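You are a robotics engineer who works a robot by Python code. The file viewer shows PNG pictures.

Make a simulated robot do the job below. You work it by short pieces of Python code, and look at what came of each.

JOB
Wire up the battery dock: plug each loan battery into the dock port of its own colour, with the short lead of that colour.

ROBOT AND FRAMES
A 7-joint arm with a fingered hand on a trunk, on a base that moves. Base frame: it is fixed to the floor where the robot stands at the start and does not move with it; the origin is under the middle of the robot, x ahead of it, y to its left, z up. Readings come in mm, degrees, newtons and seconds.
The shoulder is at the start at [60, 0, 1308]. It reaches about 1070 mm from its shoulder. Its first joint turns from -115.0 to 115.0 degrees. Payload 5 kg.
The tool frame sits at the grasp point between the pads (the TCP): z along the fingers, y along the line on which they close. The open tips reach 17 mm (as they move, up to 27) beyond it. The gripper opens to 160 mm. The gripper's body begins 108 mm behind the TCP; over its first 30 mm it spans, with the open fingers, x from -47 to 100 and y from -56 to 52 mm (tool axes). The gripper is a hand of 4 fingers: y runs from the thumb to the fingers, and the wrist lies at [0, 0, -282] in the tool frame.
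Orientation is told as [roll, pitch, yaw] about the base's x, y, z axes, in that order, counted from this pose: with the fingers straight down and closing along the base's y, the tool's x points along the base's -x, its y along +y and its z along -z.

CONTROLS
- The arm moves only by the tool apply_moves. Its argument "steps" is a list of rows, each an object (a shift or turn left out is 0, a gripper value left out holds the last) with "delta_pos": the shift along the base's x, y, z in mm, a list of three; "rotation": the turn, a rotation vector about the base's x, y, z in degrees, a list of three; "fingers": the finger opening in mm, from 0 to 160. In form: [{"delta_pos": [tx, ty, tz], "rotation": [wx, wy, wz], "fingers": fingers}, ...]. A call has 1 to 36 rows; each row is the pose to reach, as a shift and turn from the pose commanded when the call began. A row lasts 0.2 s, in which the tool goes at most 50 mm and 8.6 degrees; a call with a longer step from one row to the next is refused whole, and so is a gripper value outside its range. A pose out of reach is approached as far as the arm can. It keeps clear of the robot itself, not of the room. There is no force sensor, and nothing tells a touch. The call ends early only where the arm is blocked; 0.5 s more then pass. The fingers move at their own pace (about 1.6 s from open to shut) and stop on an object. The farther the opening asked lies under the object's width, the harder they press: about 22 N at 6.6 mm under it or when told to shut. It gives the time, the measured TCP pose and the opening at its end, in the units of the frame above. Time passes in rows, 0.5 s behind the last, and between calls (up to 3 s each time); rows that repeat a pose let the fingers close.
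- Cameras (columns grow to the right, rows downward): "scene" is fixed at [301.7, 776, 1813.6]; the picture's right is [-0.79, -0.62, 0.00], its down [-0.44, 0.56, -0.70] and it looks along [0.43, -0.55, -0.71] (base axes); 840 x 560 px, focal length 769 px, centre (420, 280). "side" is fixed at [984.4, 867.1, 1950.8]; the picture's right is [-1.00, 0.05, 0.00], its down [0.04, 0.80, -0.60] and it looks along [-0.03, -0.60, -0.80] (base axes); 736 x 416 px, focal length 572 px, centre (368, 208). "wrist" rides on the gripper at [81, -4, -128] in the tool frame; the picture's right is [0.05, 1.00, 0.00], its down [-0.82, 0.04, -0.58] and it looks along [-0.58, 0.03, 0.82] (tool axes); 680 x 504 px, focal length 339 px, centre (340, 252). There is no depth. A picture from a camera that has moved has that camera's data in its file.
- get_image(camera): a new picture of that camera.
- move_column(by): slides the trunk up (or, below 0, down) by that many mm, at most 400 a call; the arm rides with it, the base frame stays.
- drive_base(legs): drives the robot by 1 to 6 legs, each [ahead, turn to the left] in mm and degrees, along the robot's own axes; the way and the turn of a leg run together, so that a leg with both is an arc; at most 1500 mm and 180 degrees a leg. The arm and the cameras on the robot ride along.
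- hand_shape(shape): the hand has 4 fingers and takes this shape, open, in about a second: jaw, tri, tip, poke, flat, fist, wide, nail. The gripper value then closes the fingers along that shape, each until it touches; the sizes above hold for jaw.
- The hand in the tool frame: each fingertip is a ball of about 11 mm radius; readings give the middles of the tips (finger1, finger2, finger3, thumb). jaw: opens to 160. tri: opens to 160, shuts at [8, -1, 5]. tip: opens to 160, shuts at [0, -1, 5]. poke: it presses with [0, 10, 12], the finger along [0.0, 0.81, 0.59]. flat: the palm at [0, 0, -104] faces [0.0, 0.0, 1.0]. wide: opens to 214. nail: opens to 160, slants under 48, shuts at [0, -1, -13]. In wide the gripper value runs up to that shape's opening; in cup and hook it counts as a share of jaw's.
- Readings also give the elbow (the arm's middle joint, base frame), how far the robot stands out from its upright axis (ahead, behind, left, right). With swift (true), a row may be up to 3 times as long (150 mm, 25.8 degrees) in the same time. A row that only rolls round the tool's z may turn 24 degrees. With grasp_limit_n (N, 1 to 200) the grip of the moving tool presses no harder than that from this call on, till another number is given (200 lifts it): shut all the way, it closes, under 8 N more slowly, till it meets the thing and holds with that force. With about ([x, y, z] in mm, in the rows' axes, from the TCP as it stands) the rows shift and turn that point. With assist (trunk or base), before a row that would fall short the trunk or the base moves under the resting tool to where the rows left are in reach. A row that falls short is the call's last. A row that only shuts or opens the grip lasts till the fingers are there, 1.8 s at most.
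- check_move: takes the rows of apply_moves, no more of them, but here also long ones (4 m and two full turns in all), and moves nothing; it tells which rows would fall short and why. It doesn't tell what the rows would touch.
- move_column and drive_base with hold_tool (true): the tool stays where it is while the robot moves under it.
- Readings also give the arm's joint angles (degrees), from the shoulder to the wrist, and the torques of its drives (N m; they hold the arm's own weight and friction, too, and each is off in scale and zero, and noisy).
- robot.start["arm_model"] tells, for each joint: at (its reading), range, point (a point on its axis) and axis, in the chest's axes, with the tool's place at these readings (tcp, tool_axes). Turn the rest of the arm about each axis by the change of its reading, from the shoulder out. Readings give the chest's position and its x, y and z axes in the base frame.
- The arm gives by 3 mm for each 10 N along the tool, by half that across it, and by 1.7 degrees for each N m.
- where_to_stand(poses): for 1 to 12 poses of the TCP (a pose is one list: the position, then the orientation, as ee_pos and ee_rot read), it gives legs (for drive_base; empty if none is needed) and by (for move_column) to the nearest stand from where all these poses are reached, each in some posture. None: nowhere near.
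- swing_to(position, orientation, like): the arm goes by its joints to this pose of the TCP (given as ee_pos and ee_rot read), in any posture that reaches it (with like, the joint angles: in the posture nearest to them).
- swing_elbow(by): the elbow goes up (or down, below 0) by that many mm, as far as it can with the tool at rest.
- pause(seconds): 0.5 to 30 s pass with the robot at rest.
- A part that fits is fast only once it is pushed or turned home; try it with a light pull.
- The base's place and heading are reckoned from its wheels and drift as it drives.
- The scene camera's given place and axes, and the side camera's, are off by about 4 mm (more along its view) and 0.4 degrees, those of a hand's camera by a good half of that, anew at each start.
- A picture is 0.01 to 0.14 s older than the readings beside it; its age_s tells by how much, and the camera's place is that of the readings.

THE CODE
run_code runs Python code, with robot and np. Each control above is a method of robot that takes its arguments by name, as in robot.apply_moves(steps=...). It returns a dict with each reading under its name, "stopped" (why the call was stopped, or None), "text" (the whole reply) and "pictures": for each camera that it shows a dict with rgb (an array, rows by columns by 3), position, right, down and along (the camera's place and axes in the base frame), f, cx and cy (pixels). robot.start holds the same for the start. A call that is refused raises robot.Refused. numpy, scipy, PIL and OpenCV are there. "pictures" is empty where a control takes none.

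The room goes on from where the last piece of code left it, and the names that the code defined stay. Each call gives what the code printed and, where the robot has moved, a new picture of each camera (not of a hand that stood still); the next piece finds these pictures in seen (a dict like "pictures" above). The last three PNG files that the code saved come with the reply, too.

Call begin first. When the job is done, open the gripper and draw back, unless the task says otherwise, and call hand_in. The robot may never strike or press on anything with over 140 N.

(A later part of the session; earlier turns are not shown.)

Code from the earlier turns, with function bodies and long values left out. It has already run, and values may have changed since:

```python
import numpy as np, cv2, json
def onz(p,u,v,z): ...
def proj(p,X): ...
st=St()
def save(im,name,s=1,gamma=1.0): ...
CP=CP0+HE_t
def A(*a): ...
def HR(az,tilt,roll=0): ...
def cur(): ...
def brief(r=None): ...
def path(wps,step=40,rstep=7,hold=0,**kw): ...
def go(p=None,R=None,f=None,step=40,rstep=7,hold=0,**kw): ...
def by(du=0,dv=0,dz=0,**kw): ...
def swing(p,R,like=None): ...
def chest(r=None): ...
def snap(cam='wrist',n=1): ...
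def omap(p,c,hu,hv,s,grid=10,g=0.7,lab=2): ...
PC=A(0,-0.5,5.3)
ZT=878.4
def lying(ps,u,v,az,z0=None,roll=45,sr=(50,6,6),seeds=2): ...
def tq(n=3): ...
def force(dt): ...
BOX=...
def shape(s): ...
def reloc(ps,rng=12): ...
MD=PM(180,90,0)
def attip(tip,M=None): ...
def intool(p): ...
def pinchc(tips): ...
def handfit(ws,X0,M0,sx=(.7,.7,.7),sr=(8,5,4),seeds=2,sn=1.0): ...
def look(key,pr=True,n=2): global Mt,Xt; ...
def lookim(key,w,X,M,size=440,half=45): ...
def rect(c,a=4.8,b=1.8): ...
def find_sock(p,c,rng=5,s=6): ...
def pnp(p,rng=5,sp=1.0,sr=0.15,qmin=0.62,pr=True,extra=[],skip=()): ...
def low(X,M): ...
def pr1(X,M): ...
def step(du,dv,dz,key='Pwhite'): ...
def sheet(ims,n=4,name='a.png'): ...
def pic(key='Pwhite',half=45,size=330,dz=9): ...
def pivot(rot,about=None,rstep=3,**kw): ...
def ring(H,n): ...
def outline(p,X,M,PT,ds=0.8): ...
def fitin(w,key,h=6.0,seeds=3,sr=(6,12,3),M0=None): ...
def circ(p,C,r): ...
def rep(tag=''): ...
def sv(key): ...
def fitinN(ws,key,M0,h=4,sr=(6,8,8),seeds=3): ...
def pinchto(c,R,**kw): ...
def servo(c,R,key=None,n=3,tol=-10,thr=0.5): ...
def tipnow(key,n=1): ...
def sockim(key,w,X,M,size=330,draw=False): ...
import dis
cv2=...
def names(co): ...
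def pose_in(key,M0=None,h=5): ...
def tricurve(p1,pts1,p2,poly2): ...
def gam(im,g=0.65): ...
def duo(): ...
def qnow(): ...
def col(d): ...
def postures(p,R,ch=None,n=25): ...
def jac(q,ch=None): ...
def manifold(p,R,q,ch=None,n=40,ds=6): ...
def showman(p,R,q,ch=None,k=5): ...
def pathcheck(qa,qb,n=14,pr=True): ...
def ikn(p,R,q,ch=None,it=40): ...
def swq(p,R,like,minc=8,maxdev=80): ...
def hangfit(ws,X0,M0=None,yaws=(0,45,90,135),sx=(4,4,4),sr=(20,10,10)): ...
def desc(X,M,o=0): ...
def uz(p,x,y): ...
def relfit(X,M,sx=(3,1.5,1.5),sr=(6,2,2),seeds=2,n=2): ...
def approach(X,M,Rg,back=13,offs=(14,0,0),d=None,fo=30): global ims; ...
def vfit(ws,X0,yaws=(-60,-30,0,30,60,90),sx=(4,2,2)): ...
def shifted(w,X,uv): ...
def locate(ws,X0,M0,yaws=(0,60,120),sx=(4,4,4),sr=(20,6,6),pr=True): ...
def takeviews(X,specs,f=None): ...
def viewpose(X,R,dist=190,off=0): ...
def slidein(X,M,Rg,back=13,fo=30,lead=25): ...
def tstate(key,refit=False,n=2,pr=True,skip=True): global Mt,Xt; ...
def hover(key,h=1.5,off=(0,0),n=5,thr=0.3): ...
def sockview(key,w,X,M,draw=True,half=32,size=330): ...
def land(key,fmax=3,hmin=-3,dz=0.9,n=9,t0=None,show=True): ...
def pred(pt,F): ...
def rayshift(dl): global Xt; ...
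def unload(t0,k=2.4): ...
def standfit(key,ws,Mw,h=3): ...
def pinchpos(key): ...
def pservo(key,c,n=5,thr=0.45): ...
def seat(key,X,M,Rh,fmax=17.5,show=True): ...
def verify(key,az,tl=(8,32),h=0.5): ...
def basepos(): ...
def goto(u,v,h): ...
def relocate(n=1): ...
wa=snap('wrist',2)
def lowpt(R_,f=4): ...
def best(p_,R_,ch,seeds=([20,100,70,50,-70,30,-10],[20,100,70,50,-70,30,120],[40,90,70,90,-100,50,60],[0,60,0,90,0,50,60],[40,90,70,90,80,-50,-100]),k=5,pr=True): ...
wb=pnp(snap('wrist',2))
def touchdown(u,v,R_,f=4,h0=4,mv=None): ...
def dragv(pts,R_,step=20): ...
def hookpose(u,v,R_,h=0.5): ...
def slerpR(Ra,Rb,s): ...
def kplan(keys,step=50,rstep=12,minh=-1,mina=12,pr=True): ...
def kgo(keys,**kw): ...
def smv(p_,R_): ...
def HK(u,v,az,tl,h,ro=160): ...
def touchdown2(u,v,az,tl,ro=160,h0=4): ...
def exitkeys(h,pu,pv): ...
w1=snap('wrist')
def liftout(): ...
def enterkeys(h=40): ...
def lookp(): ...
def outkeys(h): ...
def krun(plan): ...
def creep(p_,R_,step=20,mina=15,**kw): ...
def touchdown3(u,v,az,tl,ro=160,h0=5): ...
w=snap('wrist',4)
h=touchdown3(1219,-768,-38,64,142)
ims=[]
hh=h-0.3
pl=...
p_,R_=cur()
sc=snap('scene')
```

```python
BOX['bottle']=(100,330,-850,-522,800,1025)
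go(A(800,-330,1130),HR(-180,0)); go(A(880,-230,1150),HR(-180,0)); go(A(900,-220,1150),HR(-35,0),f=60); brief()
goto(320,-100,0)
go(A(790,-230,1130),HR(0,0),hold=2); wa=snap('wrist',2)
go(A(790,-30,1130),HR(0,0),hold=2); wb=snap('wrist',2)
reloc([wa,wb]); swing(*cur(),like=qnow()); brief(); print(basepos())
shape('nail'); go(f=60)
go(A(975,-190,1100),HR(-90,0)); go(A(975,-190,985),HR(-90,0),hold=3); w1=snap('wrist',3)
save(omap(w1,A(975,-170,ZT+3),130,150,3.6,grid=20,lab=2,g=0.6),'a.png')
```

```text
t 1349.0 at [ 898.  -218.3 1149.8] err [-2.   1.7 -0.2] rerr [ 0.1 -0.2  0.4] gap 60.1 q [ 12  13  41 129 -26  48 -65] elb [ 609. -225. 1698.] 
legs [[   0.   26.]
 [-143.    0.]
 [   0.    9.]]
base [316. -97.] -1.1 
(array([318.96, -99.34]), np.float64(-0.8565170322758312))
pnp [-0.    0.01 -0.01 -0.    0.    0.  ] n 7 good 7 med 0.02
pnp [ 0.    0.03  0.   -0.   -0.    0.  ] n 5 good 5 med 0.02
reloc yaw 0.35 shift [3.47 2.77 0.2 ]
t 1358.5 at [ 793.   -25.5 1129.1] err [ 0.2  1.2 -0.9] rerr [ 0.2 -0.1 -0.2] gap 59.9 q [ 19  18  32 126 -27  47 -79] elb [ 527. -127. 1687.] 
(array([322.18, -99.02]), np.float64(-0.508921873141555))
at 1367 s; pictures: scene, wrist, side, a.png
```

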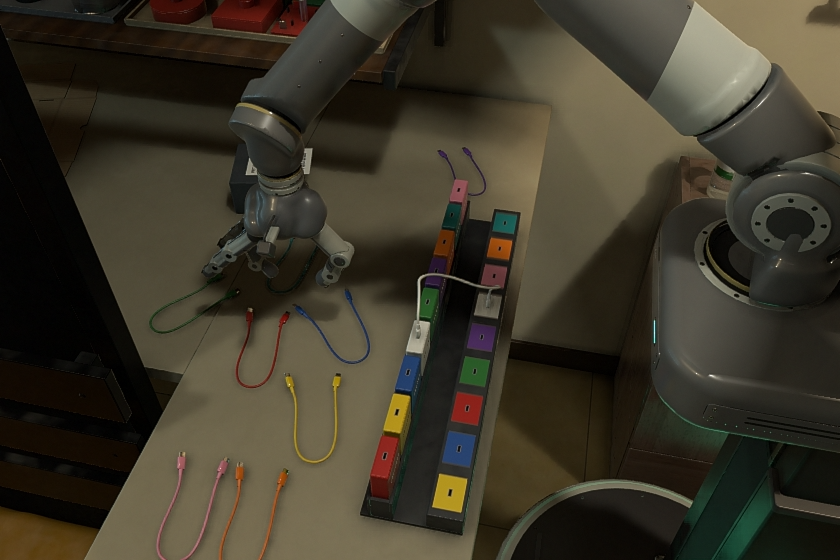

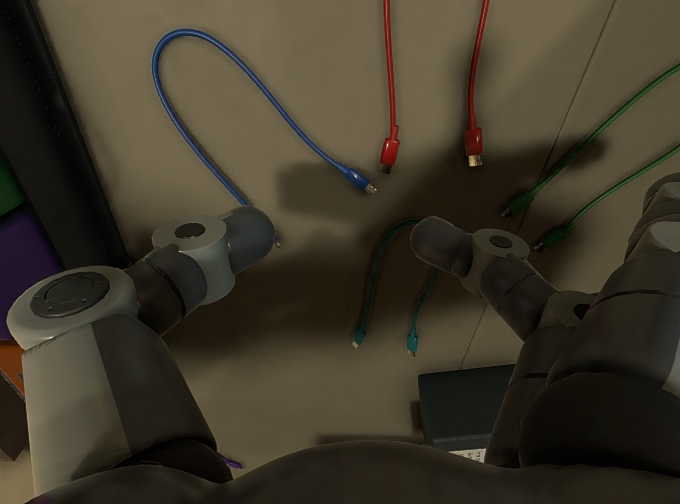

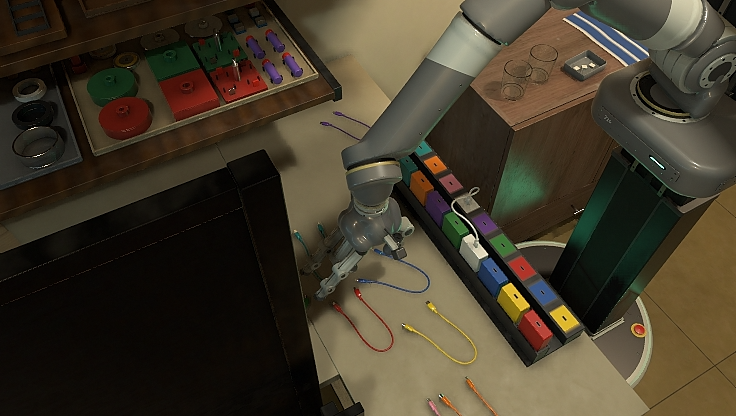

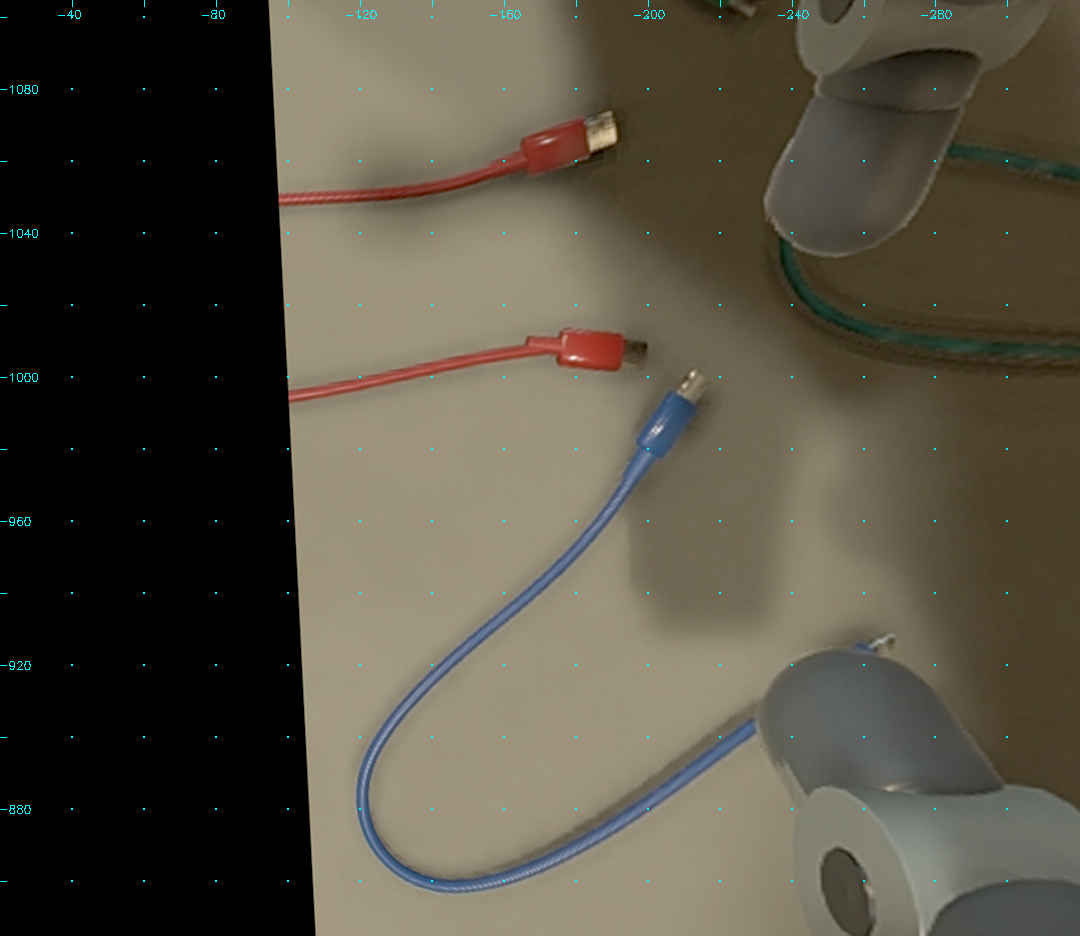

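```python
go(A(925,-125,965),HR(-90,0),f=50,hold=3); w1=snap('wrist',3)
go(A(935,-85,975),HR(-140,0),hold=3); w2=snap('wrist',3)
sheet([omap(w,A(915,-95,ZT+3),70,60,5,grid=10,lab=2,g=0.6) for w in (w1,w2)],2,'a.png')
dis.dis(lying)
```

```text
--           MAKE_CELL                9 (zt)

   3           RESUME                   0

   4           LOAD_FAST                4 (z0)
               POP_JUMP_IF_NOT_NONE     6 (to L1)
               LOAD_GLOBAL              0 (ZT)
               JUMP_FORWARD             1 (to L2)
       L1:     LOAD_FAST                4 (z0)
       L2:     STORE_DEREF              9 (zt)

   5           LOAD_FAST                9 (zt)
               BUILD_TUPLE              1
               LOAD_CONST               1 (<code object <lambda> at 0x7f6cee794c00, file "code33", line 5>)
               MAKE_FUNCTION
               SET_FUNCTION_ATTRIBUTE   8 (closure)
               STORE_FAST               8 (pr)

   6           LOAD_GLOBAL              3 (fitplug + NULL)
               LOAD_FAST                0 (ps)
               LOAD_GLOBAL              5 (A + NULL)
               LOAD_FAST_LOAD_FAST     18 (u, v)
               LOAD_DEREF               9 (zt)
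               LOAD_CONST               2 (5.5)
               BINARY_OP                0 (+)
               CALL                     3
               LOAD_GLOBAL              7 (PM + NULL)
               LOAD_FAST                3 (az)
               LOAD_CONST               3 (0)
               LOAD_FAST                5 (roll)
               CALL                     3
               LOAD_CONST               4 ((2, 2, 0.5))
               LOAD_FAST_LOAD_FAST    104 (sr, pr)
               LOAD_FAST                7 (seeds)
               LOAD_CONST               5 (('sx', 'sr', 'prior', 'seeds'))
               CALL_KW                  7
               LOAD_CONST               3 (0)
               BINARY_SUBSCR
               RETURN_VALUE

Disassembly of <code object <lambda> at 0x7f6cee794c00, file "code33", line 5>:
  --           COPY_FREE_VARS           1

   5           RESUME                   0
               LOAD_CONST               1 (0.02)
               LOAD_FAST_LOAD_FAST      1 (X, M)
               LOAD_CONST               0 (None)
               LOAD_CONST               0 (None)
               BUILD_SLICE              2
               LOAD_CONST               2 (0)
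               BUILD_TUPLE              2
               BINARY_SUBSCR
               LOAD_CONST               3 (8)
               BINARY_OP                5 (*)
               BINARY_OP               10 (-)
               LOAD_CONST               4 (2)
               BINARY_SUBSCR
               LOAD_GLOBAL              1 (restz + NULL)
               LOAD_FAST                1 (M)
               CALL                     1
               LOAD_GLOBAL              2 (ZT)
               BINARY_OP               10 (-)
               LOAD_DEREF               2 (zt)
               BINARY_OP                0 (+)
               BINARY_OP               10 (-)
               LOAD_CONST               3 (8)
               LOAD_GLOBAL              5 (abs + NULL)
               LOAD_FAST                1 (M)
               LOAD_CONST               5 ((2, 0))
               BINARY_SUBSCR
               CALL                     1
               BINARY_OP                5 (*)
               BINARY_OP               10 (-)
               LOAD_CONST               4 (2)
               BINARY_OP                8 (**)
               BINARY_OP                5 (*)
               LOAD_CONST               6 (4)
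               BINARY_OP               11 (/)
               RETURN_VALUE
at 1371 s; pictures: scene, wrist, side, a.png
```

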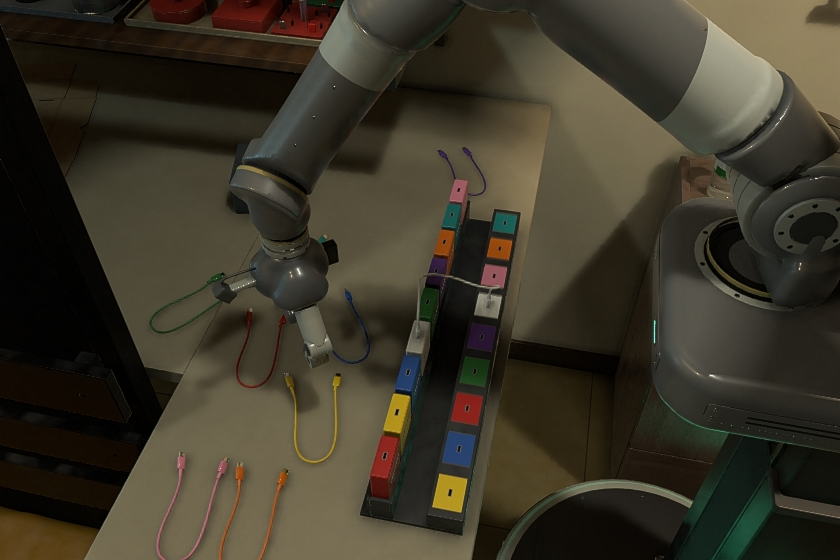

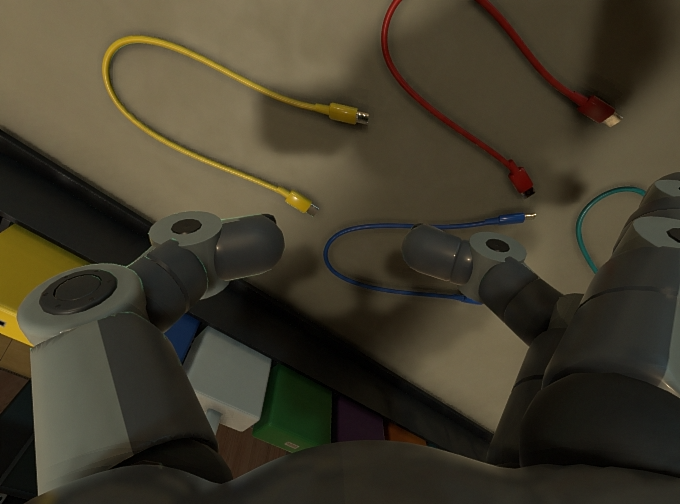

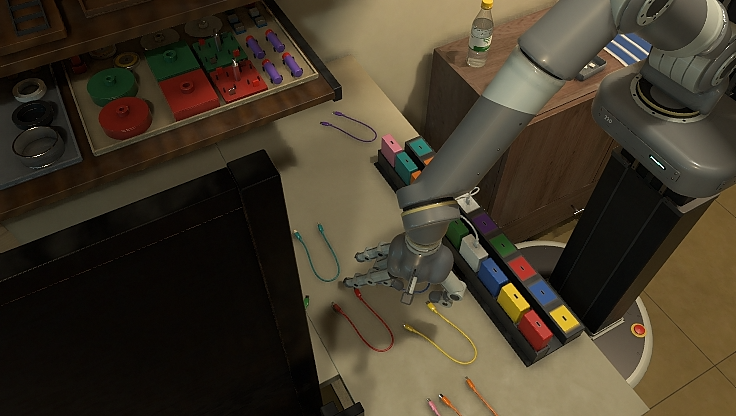

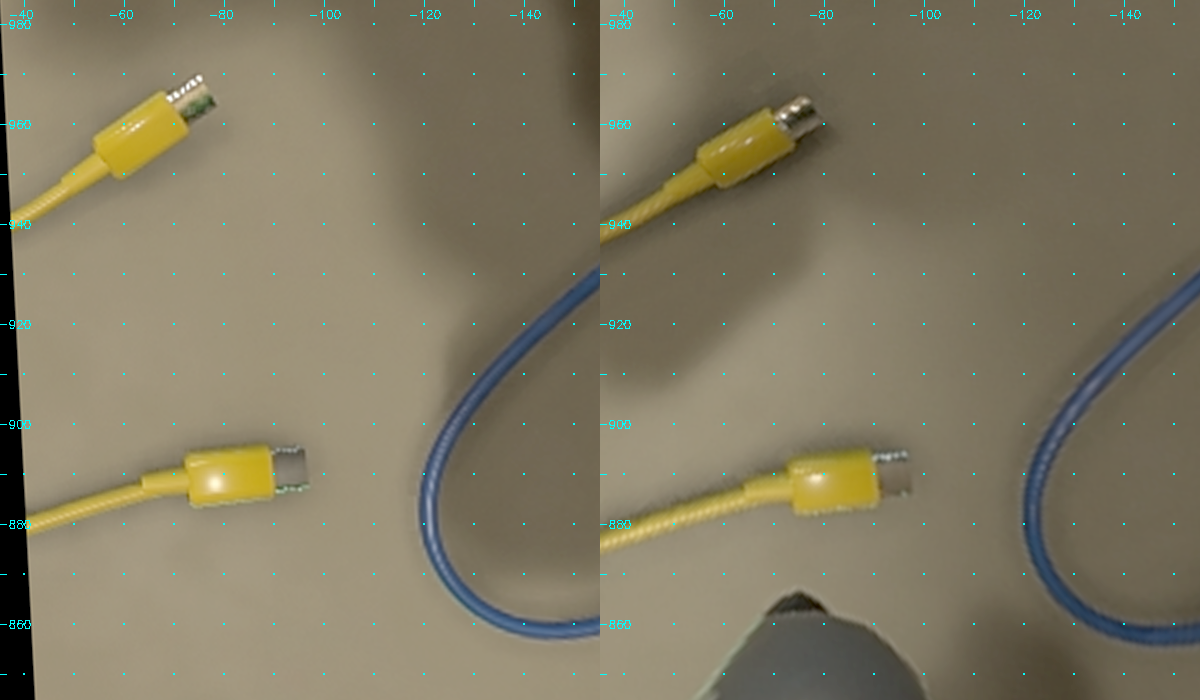

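```python
def npick(u,v,az,gap=22,lift=70):
    Rh=HR(az,0); c=A(u,v,ZT)+Rh[:,1]*1.2
    if st.r['shape']!='nail': shape('nail')
    go(c+A(0,0,60),Rh,f=gap,hold=1)
    go(c+A(0,0,14),Rh,hold=2,tol=-10); w=snap('wrist',2); ims.append(gam(cv2.resize(w['rgb'][130:290,260:420],None,fx=2.06,fy=2.06)))
    go(c+A(0,0,4.5),Rh,hold=1,tol=-10); t0=tq(3); z=4.5
    for i in range(6):
        z-=1.2; go(c+A(0,0,z),Rh,hold=1,tol=-10); F=force(tq(3)-t0)
        if F[2]>1.5: break
    print('down z %.1f F'%z,np.round(F,1))
    go(f=0,hold=5,tol=-10,grasp_limit_n=5); print('gap',st.r['finger_gap'])
    by(0,0,24,step=8,tol=-10); by(0,0,lift-24,step=15,hold=1,tol=-10)
    print('gap',st.r['finger_gap']); w=snap('wrist',2); ims.append(gam(cv2.resize(w['rgb'][130:290,260:420],None,fx=2.06,fy=2.06)))
ims=[]
npick(889.8,-80.5,-85)
sheet(ims,4,'a.png')
```

```text
down z -1.5 F [-0.1  0.   4.7]
Traceback (most recent call last):
  File "code169", line 15, in <module>
    npick(889.8,-80.5,-85)
    ~~~~~^^^^^^^^^^^^^^^^^
  File "code169", line 11, in npick
    go(f=0,hold=5,tol=-10,grasp_limit_n=5); print('gap',st.r['finger_gap'])
    ~~^^^^^^^^^^^^^^^^^^^^^^^^^^^^^^^^^^^^
RuntimeError: would touch (-16.0, 'f1s', 'table') at row 0 [891. -80. 877.]
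at 1384 s; pictures: scene, wrist, side
```

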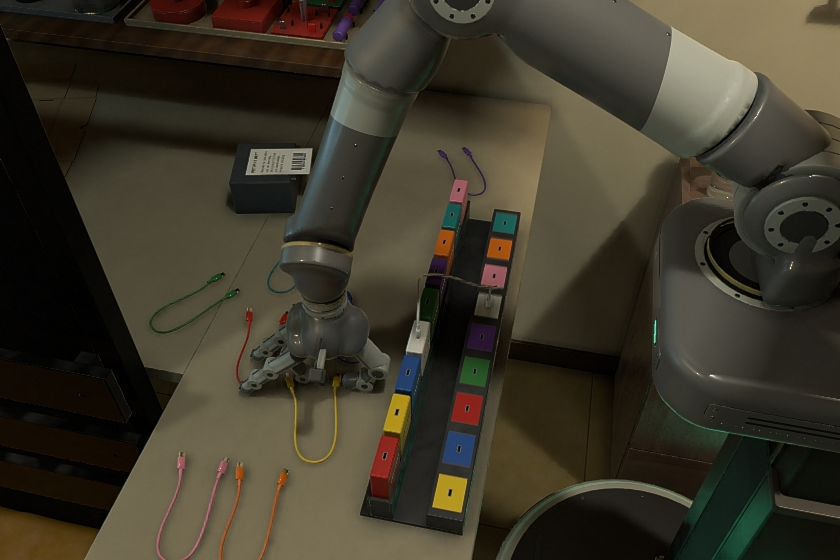

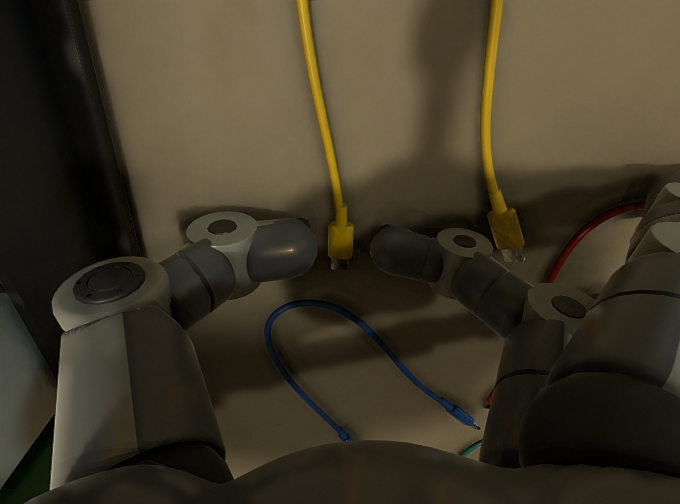

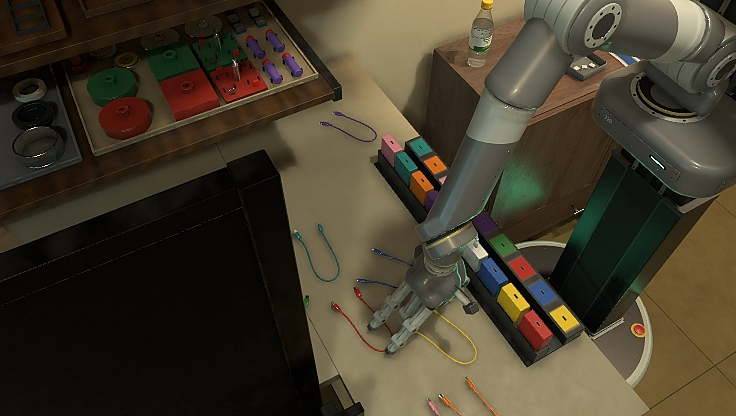

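```python
def ngrab(lift=70):
    go(f=0,hold=5,tol=-20,grasp_limit_n=5); print('gap',st.r['finger_gap'])
    by(0,0,24,step=8,tol=-20); by(0,0,lift-24,step=15,hold=1,tol=-10)
    print('gap',st.r['finger_gap']); w=snap('wrist',2); ims.append(gam(cv2.resize(w['rgb'][130:290,260:420],None,fx=2.06,fy=2.06)))
def npick(u,v,az,gap=22,lift=70):
    Rh=HR(az,0); c=A(u,v,ZT)+Rh[:,1]*1.2
    if st.r['shape']!='nail': shape('nail')
    go(c+A(0,0,60),Rh,f=gap,hold=1)
    go(c+A(0,0,14),Rh,hold=2,tol=-10); w=snap('wrist',2); ims.append(gam(cv2.resize(w['rgb'][130:290,260:420],None,fx=2.06,fy=2.06)))
    go(c+A(0,0,3.5),Rh,hold=1,tol=-10); t0=tq(3); z=3.5
    for i in range(6):
        z-=1.2; go(c+A(0,0,z),Rh,hold=1,tol=-10); F=force(tq(3)-t0)
        if F[2]>1.5: break
    print('down z %.1f F'%z,np.round(F,1))
    if F[2]>3: by(0,0,(F[2]-1.5)/2.7,tol=-10)
    ngrab(lift)
by(0,0,1.3,tol=-10)
ngrab(90)
sc=snap('scene'); c_=proj(sc,cur()[0]); x,y=int(c_[0]),int(c_[1]); ims.append(gam(cv2.resize(sc['rgb'][y-50:y+115,x-80:x+85],None,fx=2,fy=2)))
sheet(ims,4,'a.png')
```

```text
gap 4.4
gap 3.4
at 1389 s; pictures: scene, wrist, side, a.png
```

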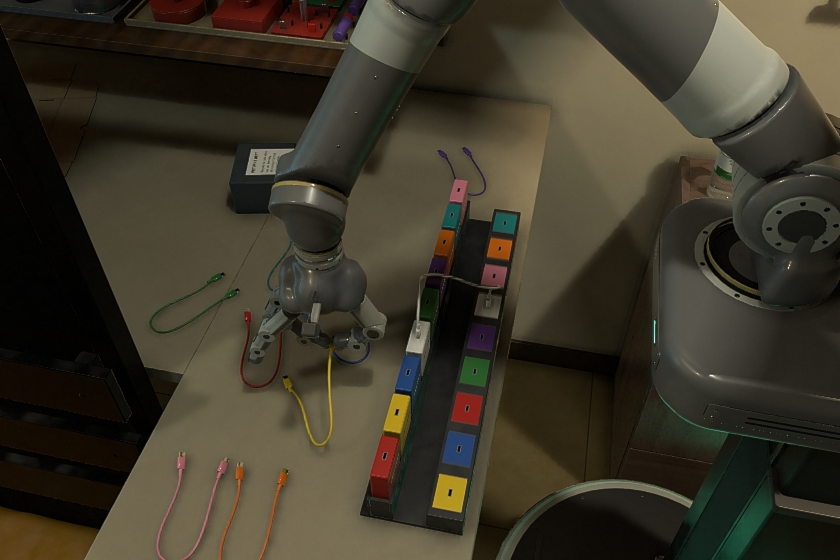

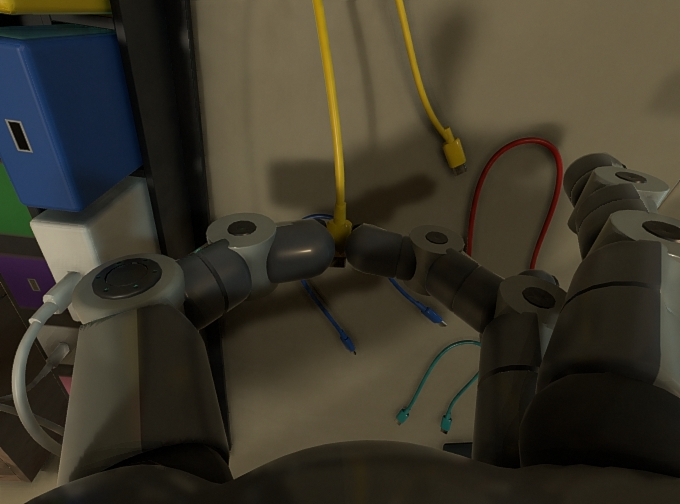

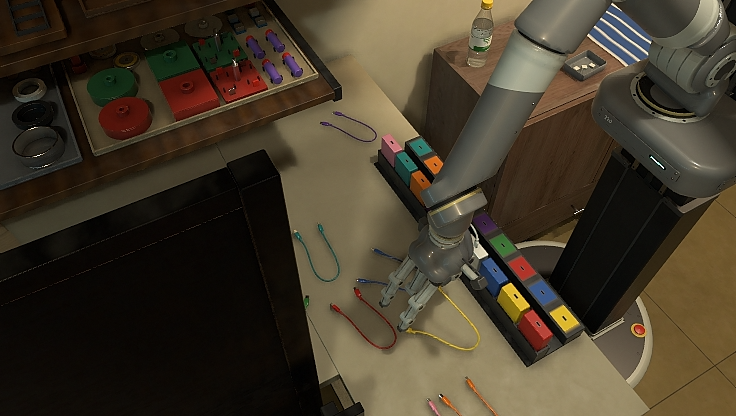

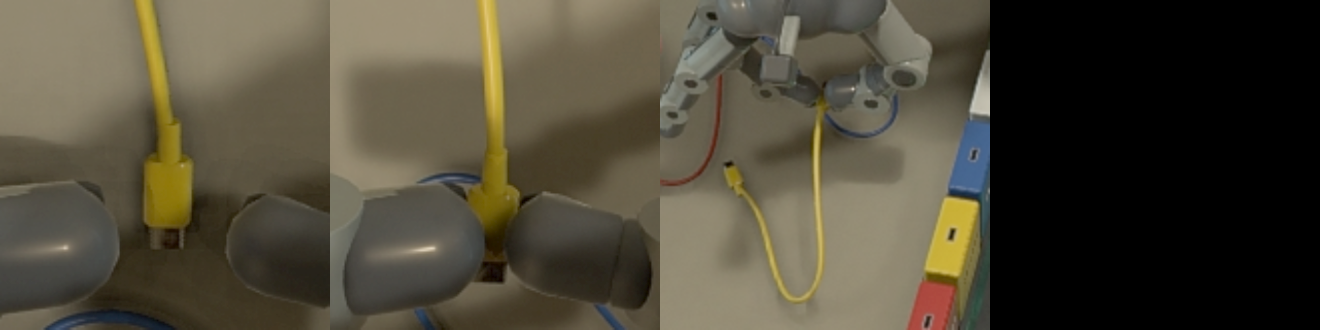

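```python
def sceneview(c,h=82):
    sc=snap('scene'); c_=proj(sc,c); x,y=int(np.clip(c_[0],h,840-h)),int(np.clip(c_[1],h,560-h))
    ims.append(gam(cv2.resize(sc['rgb'][y-h:y+h,x-h:x+h],(330,330),interpolation=cv2.INTER_CUBIC)))
def drape(vL=-438,az=-180,L=76,az0=None):
    p_,R_=cur(); a0=az0 if az0 is not None else np.degrees(np.arctan2(-R_[1,0],-R_[0,0]))
    go(A(p_[0],p_[1],1225),R_,step=25)
    am=a0+(az-a0)*0.5
    go(A(860,vL+150,1225),HR(am,0),step=25); go(A(822,vL+35,1215),HR(az,0),step=25,hold=3)
    path([(A(815,vL+8,1140),HR(az,0)),(A(775,vL,1070),HR(az,0)),(A(730,vL,1015),HR(az,0)),(A(760-L-8,vL,968),HR(az,0))],step=15,hold=2)
ims=[]
drape(az0=-85); brief()
sceneview(A(760,-438,950))
go(f=22,hold=4); by(0,0,45,step=15); by(0,0,60,hold=3)
sceneview(A(760,-438,950))
sheet(ims,4,'a.png')
```

```text
Traceback (most recent call last):
  File "code171", line 11, in <module>
    drape(az0=-85); brief()
    ~~~~~^^^^^^^^^
  File "code171", line 8, in drape
    go(A(860,vL+150,1225),HR(am,0),step=25); go(A(822,vL+35,1215),HR(az,0),step=25,hold=3)
                                             ~~^^^^^^^^^^^^^^^^^^^^^^^^^^^^^^^^^^^^^^^^^^^
RuntimeError: would touch (-0.9, 'f3nail', 'shelf') at row 2 [ 844. -337. 1221.]
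at 1395 s; pictures: scene, wrist, side
```

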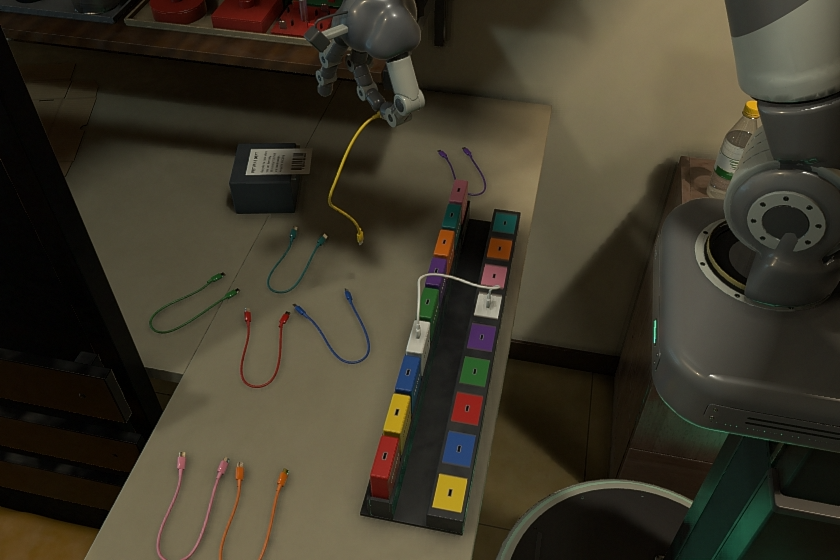

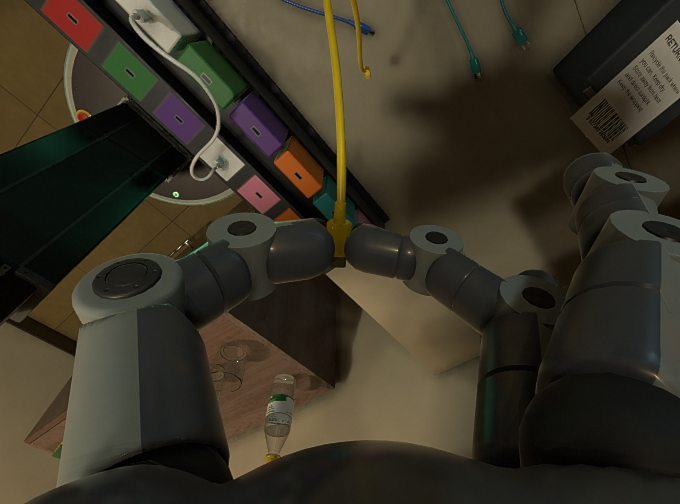

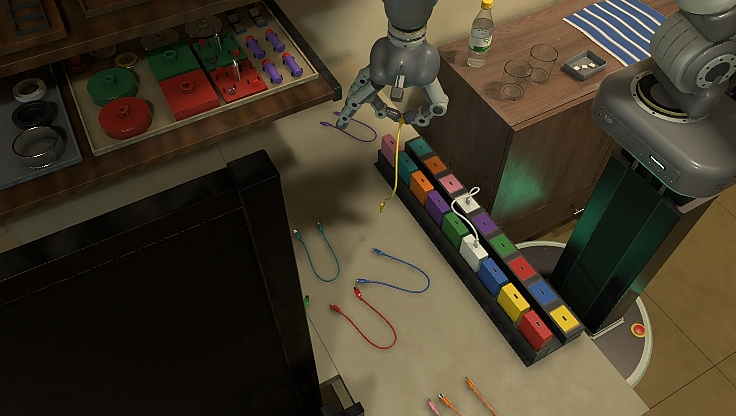

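```python
def drape2(vL=-438,az=-180,L=76):
    go(A(815,vL+165,1225),HR(az,0),step=25); go(A(775,vL+15,1205),HR(az,0),step=25,hold=3)
    path([(A(770,vL+4,1130),HR(az,0)),(A(755,vL,1065),HR(az,0)),(A(725,vL,1015),HR(az,0)),(A(760-L-8,vL,968),HR(az,0))],step=15,hold=2)
ims=[]
drape2(); brief()
sceneview(A(760,-438,950))
go(f=22,hold=4); by(0,0,45,step=15); by(0,0,60,hold=3)
sceneview(A(760,-438,950))
sheet(ims,4,'a.png')
```

```text
t 1405.2 at [ 675.6 -436.1  968.5] err [-0.4  1.9  0.5] rerr [ 0.1 -0.  -0.1] gap 2.9 q [ 41  40  -9 120  10  24  21] elb [ 585. -285. 1602.]
at 1409 s; pictures: scene, wrist, side, a.png
```

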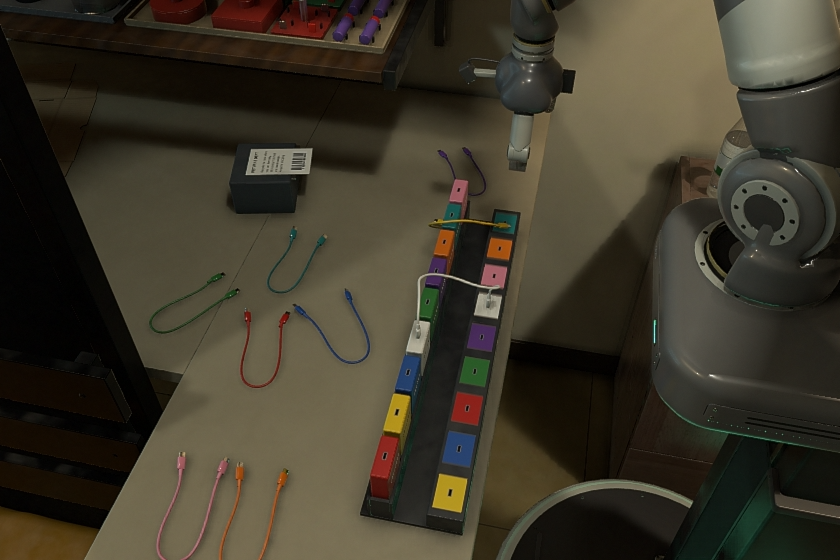

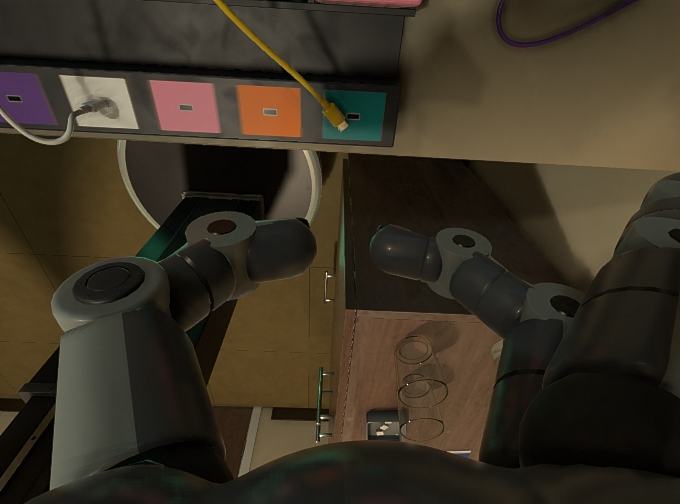

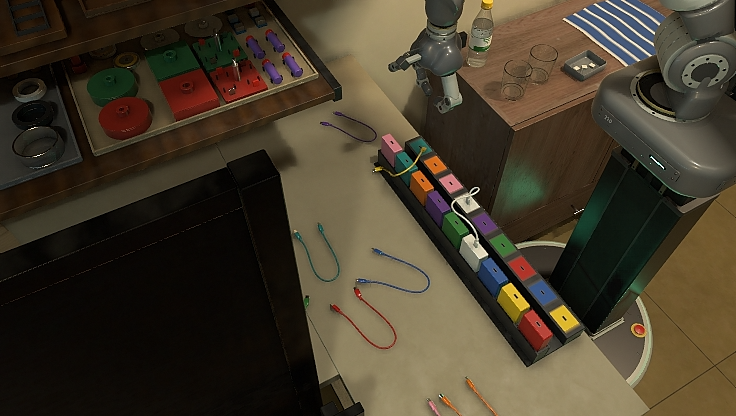

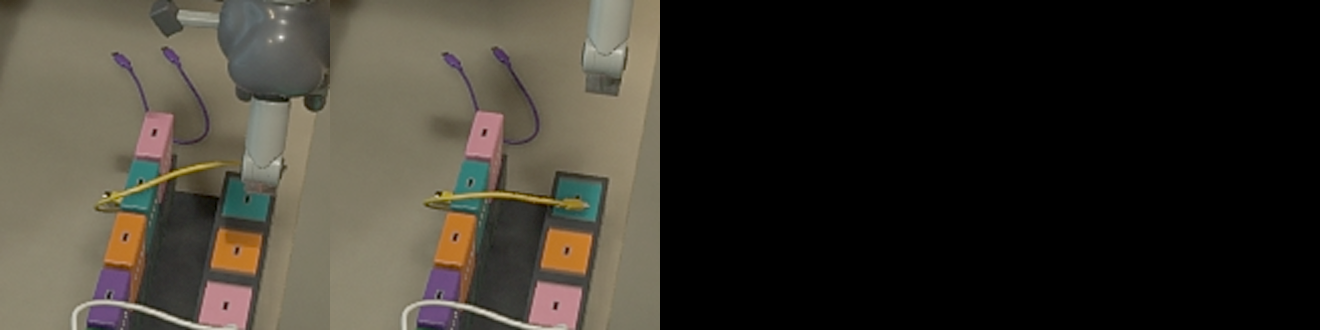

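```python
def home(f=40):
    p_,R_=cur(); a0=np.degrees(np.arctan2(-R_[1,0],-R_[0,0])); 
    return a0
go(A(720,-330,1140),HR(-180,0)); shape('tip'); go(A(760,-250,1140),HR(-90,0),f=40); go(A(790,-250,1140),HR(0,0))
goto(170,-80,0)
go(A(730,-250,1110),HR(0,0),hold=2); wa=snap('wrist',2)
go(A(720,-390,1080),HR(0,0),hold=2); wb=snap('wrist',2)
reloc([wa,wb]); swing(*cur(),like=qnow()); brief(); print(basepos())
go(A(720,-390,1060),HR(0,0),hold=2); w1=pnp(snap('wrist',2),pr=False)
go(A(690,-440,1030),HR(40,15),hold=2); w2=pnp(snap('wrist',2),pr=False); brief()
sheet([gam(w['rgb'][:400,100:560],0.6) for w in (w1,w2)],2,'a.png')
```

```text
legs [[   0.   -7.]
 [-153.    0.]
 [   0.    7.]]
base [168. -79.] 0.3 
(array([165.5 , -78.76]), np.float64(0.14710136914047373))
pnp [-0.05  0.01 -0.01 -0.   -0.01 -0.  ] n 12 good 12 med 0.04
pnp [-0.04 -0.02  0.    0.   -0.01  0.  ] n 6 good 6 med 0.03
reloc yaw 0.0 shift [ 0.98 -0.78 -1.71]
t 1425.0 at [ 720.5 -391.6 1080.1] err [-0.5 -0.9  0.1] rerr [ 0.  -0.2  0.1] gap 41.1 q [  43   40   15   95  -27   55 -128] elb [ 436. -262. 1597.] 
(array([166.46, -79.79]), np.float64(0.1560487848467435))
t 1427.8 at [ 690.3 -439.5 1029. ] err [ 0.3  0.5 -1. ] rerr [-0.2  0.2  0.1] gap 41.1 q [  72   51   38   97  -34   46 -172] elb [ 344. -376. 1548.]
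at 1428 s; pictures: scene, wrist, side, a.png
```

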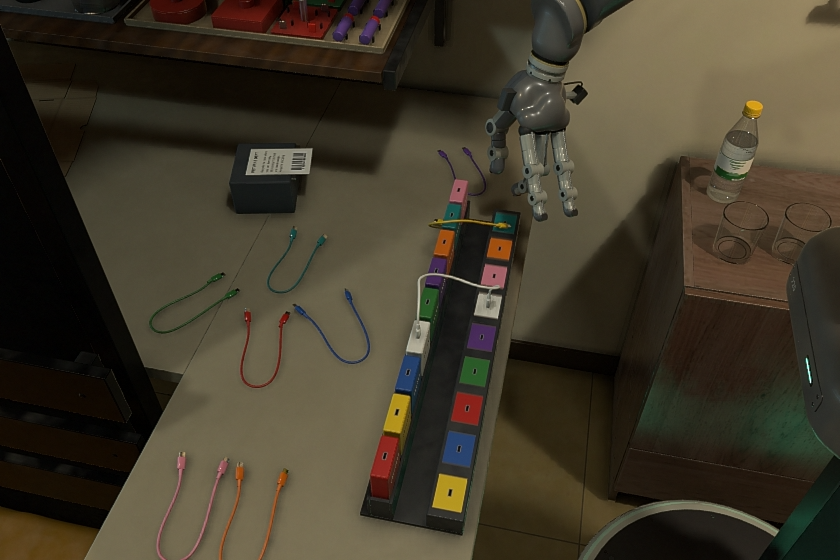

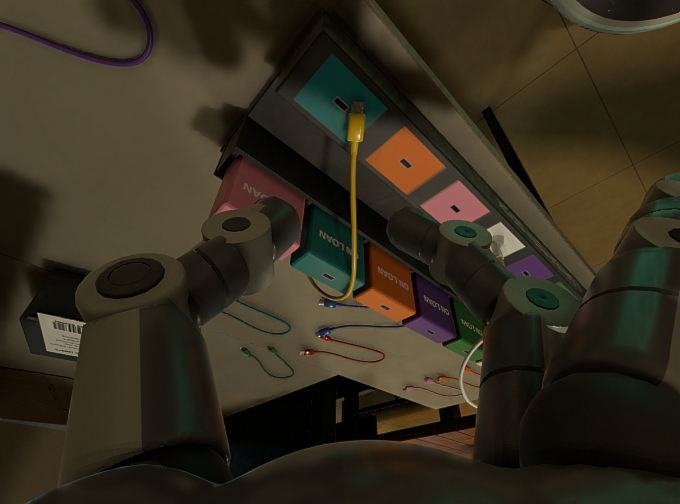

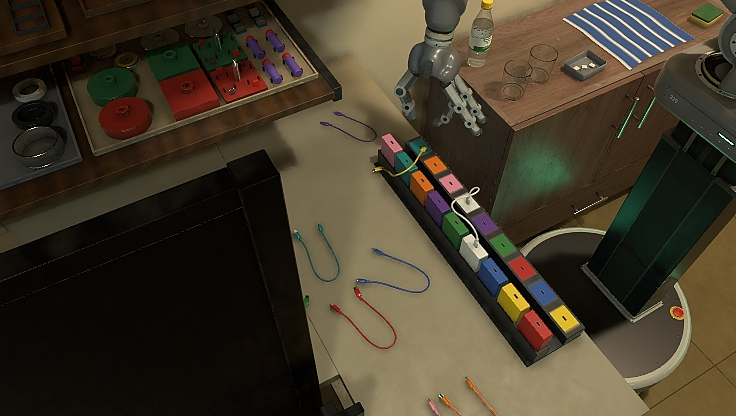

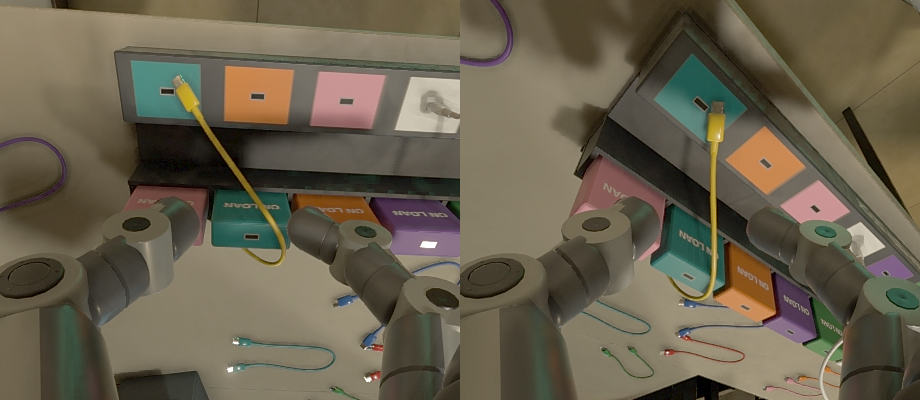

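```python
import inspect
print(cur())
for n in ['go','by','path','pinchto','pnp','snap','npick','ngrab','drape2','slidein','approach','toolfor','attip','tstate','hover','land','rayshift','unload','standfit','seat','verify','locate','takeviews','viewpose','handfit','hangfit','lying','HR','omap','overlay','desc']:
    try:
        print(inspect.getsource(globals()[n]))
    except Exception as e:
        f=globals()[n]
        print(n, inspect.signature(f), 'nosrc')
```

```text
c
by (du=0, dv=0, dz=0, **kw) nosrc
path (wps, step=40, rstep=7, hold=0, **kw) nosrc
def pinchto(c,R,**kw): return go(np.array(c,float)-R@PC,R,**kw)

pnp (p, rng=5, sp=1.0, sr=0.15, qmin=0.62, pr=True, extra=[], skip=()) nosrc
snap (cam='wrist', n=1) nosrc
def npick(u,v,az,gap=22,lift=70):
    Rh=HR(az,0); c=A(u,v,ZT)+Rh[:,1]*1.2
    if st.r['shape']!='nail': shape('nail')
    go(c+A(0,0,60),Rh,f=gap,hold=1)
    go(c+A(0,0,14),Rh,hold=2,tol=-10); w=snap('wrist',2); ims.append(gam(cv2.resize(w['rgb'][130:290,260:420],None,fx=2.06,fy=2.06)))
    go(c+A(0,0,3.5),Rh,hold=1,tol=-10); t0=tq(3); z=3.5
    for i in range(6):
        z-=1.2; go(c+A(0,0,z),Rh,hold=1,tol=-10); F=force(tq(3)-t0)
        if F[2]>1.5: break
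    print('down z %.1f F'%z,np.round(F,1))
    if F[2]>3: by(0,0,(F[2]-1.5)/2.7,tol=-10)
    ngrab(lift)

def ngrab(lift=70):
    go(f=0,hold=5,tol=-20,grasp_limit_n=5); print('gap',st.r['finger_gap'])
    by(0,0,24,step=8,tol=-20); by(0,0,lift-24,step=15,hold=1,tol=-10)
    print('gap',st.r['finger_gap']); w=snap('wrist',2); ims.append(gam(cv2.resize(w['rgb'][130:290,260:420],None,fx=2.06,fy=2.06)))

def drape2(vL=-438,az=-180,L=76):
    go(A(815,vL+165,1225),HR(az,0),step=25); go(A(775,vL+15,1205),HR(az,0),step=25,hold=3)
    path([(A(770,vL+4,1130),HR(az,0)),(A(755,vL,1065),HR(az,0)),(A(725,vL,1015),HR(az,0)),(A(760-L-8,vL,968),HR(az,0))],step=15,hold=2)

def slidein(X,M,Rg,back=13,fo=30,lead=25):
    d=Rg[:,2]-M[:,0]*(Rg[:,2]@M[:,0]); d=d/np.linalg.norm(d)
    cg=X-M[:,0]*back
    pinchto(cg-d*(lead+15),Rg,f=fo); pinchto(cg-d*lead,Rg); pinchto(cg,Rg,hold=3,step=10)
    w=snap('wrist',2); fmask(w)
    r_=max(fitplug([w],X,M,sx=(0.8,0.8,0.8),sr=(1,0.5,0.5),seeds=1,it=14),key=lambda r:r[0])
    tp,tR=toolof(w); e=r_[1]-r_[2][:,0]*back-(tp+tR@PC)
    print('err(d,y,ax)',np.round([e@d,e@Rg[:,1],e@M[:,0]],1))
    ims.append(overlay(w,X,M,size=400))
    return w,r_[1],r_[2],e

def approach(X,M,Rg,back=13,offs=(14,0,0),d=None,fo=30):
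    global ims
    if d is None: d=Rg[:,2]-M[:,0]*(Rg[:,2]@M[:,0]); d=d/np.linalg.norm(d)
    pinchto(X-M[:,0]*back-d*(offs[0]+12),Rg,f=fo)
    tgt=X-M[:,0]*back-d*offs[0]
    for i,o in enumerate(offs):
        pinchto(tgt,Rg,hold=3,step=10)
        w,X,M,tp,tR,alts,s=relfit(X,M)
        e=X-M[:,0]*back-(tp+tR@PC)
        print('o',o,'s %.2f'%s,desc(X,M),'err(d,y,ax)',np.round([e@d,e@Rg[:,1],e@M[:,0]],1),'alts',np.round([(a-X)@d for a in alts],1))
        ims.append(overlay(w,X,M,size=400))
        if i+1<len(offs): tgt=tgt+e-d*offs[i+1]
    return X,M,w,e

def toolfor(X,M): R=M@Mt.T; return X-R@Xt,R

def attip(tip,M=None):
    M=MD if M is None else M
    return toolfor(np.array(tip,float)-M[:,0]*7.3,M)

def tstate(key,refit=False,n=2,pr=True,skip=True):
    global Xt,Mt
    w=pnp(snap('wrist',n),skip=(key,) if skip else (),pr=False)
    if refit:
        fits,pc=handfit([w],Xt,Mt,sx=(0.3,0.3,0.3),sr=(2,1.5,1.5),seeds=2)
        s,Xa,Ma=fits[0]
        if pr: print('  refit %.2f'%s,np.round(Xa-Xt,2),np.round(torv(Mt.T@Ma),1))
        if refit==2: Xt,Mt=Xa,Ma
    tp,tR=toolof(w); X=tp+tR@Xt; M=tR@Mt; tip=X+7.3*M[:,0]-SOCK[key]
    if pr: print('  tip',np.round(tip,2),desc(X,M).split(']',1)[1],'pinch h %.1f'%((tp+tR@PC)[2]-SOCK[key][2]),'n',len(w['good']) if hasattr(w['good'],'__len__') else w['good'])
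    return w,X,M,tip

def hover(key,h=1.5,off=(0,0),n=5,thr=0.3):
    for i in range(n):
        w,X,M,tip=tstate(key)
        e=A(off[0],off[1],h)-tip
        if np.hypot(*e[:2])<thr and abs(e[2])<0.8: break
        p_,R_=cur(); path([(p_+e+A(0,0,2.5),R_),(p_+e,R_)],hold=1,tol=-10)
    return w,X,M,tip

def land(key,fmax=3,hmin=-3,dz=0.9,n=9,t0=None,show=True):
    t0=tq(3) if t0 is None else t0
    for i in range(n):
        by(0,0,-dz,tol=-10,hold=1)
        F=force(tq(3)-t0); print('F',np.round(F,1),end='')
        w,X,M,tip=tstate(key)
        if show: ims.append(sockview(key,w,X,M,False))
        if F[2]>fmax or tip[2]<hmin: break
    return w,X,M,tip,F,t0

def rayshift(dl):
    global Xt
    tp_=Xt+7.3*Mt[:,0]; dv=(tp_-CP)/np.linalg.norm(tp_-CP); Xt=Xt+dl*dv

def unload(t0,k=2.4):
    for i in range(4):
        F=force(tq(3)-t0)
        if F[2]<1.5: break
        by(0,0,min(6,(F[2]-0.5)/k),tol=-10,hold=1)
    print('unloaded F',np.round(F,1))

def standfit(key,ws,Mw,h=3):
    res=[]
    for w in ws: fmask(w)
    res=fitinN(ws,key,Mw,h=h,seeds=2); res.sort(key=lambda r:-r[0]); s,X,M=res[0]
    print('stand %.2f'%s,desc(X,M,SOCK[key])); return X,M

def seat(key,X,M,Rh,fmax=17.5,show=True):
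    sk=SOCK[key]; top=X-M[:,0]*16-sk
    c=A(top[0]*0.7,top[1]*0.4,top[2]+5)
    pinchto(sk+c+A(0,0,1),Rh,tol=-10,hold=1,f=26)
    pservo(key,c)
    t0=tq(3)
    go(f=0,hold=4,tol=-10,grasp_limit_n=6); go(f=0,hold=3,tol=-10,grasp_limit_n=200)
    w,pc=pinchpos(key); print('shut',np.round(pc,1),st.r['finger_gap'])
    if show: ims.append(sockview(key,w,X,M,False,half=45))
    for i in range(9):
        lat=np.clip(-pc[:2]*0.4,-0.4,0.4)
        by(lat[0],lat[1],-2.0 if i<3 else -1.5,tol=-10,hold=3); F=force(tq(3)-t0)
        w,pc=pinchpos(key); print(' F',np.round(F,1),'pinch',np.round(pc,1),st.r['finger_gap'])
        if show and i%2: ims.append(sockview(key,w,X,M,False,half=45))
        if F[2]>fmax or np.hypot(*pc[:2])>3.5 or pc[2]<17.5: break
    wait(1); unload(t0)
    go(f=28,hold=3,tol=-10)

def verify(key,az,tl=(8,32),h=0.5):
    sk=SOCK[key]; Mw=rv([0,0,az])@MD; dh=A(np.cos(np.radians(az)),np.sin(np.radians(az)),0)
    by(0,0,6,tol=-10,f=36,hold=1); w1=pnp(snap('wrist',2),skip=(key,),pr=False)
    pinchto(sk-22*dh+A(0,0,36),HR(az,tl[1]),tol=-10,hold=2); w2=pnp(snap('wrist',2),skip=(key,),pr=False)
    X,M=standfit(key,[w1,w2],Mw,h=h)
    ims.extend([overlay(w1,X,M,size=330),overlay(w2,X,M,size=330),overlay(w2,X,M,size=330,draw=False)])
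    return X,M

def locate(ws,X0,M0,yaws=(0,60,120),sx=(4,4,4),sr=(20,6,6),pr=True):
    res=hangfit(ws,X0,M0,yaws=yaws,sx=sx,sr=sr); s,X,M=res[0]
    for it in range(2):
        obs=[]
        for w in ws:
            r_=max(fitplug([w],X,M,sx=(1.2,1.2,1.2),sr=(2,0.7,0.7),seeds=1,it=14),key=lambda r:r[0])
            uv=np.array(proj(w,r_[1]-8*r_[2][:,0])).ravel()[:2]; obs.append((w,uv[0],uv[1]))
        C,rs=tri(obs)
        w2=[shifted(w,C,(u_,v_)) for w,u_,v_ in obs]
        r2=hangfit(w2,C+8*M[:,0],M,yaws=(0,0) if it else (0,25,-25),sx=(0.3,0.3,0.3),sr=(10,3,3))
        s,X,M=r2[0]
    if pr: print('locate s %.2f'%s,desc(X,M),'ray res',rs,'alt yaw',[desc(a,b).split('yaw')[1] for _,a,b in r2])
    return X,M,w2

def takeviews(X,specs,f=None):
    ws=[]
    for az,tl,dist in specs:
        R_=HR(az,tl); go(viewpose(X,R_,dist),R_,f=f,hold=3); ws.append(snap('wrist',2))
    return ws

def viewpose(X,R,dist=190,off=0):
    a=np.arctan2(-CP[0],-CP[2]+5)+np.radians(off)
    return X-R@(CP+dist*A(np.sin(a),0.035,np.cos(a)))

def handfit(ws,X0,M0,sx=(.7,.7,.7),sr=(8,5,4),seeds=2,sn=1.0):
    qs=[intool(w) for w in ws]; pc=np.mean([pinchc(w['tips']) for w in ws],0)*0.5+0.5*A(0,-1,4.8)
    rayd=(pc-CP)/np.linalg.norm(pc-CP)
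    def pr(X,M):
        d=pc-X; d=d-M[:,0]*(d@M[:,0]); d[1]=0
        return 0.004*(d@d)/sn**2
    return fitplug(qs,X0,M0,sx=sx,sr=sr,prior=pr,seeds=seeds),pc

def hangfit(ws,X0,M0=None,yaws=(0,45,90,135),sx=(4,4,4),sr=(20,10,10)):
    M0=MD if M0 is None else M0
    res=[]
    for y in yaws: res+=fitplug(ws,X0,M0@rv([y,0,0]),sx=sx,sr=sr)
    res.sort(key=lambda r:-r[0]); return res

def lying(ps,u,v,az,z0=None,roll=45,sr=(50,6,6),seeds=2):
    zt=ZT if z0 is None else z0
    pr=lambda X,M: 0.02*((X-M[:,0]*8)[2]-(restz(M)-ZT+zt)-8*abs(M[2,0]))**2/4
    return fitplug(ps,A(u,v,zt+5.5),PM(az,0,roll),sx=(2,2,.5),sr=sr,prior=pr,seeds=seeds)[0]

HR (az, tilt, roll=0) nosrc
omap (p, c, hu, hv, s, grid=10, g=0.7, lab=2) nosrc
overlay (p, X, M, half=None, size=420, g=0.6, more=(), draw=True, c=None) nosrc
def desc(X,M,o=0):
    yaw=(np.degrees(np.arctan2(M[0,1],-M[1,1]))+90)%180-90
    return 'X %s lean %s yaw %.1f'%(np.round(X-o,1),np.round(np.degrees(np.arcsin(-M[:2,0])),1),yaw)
at 1428 s; pictures: none, as the robot has not moved
```

```python
print(cur()); print(qnow()); print(basepos())
print(PC,CP,MD)
ws=snap('scene'); wd=snap('side'); ww=snap('wrist')
save(ws['rgb'],'a.png'); save(wd['rgb'],'b.png'); save(ww['rgb'],'c.png')
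```

```text
(array([ 690., -440., 1030.]), array([[-0.74, -0.64,  0.2 ],
       [-0.62,  0.77,  0.17],
       [-0.26,  0.  , -0.97]]))
[72.5, 50.9, 37.7, 96.9, -33.6, 46.3, -172.1]
(array([164.8 , -79.09]), np.float64(0.1560467836671544))
[ 0.  -0.5  5.3] [  80.96   -6.43 -128.03] [[-0. -0. -1.]
 [ 0. -1.  0.]
 [-1.  0.  0.]]
at 1428 s; pictures: a.png, b.png, c.png
```

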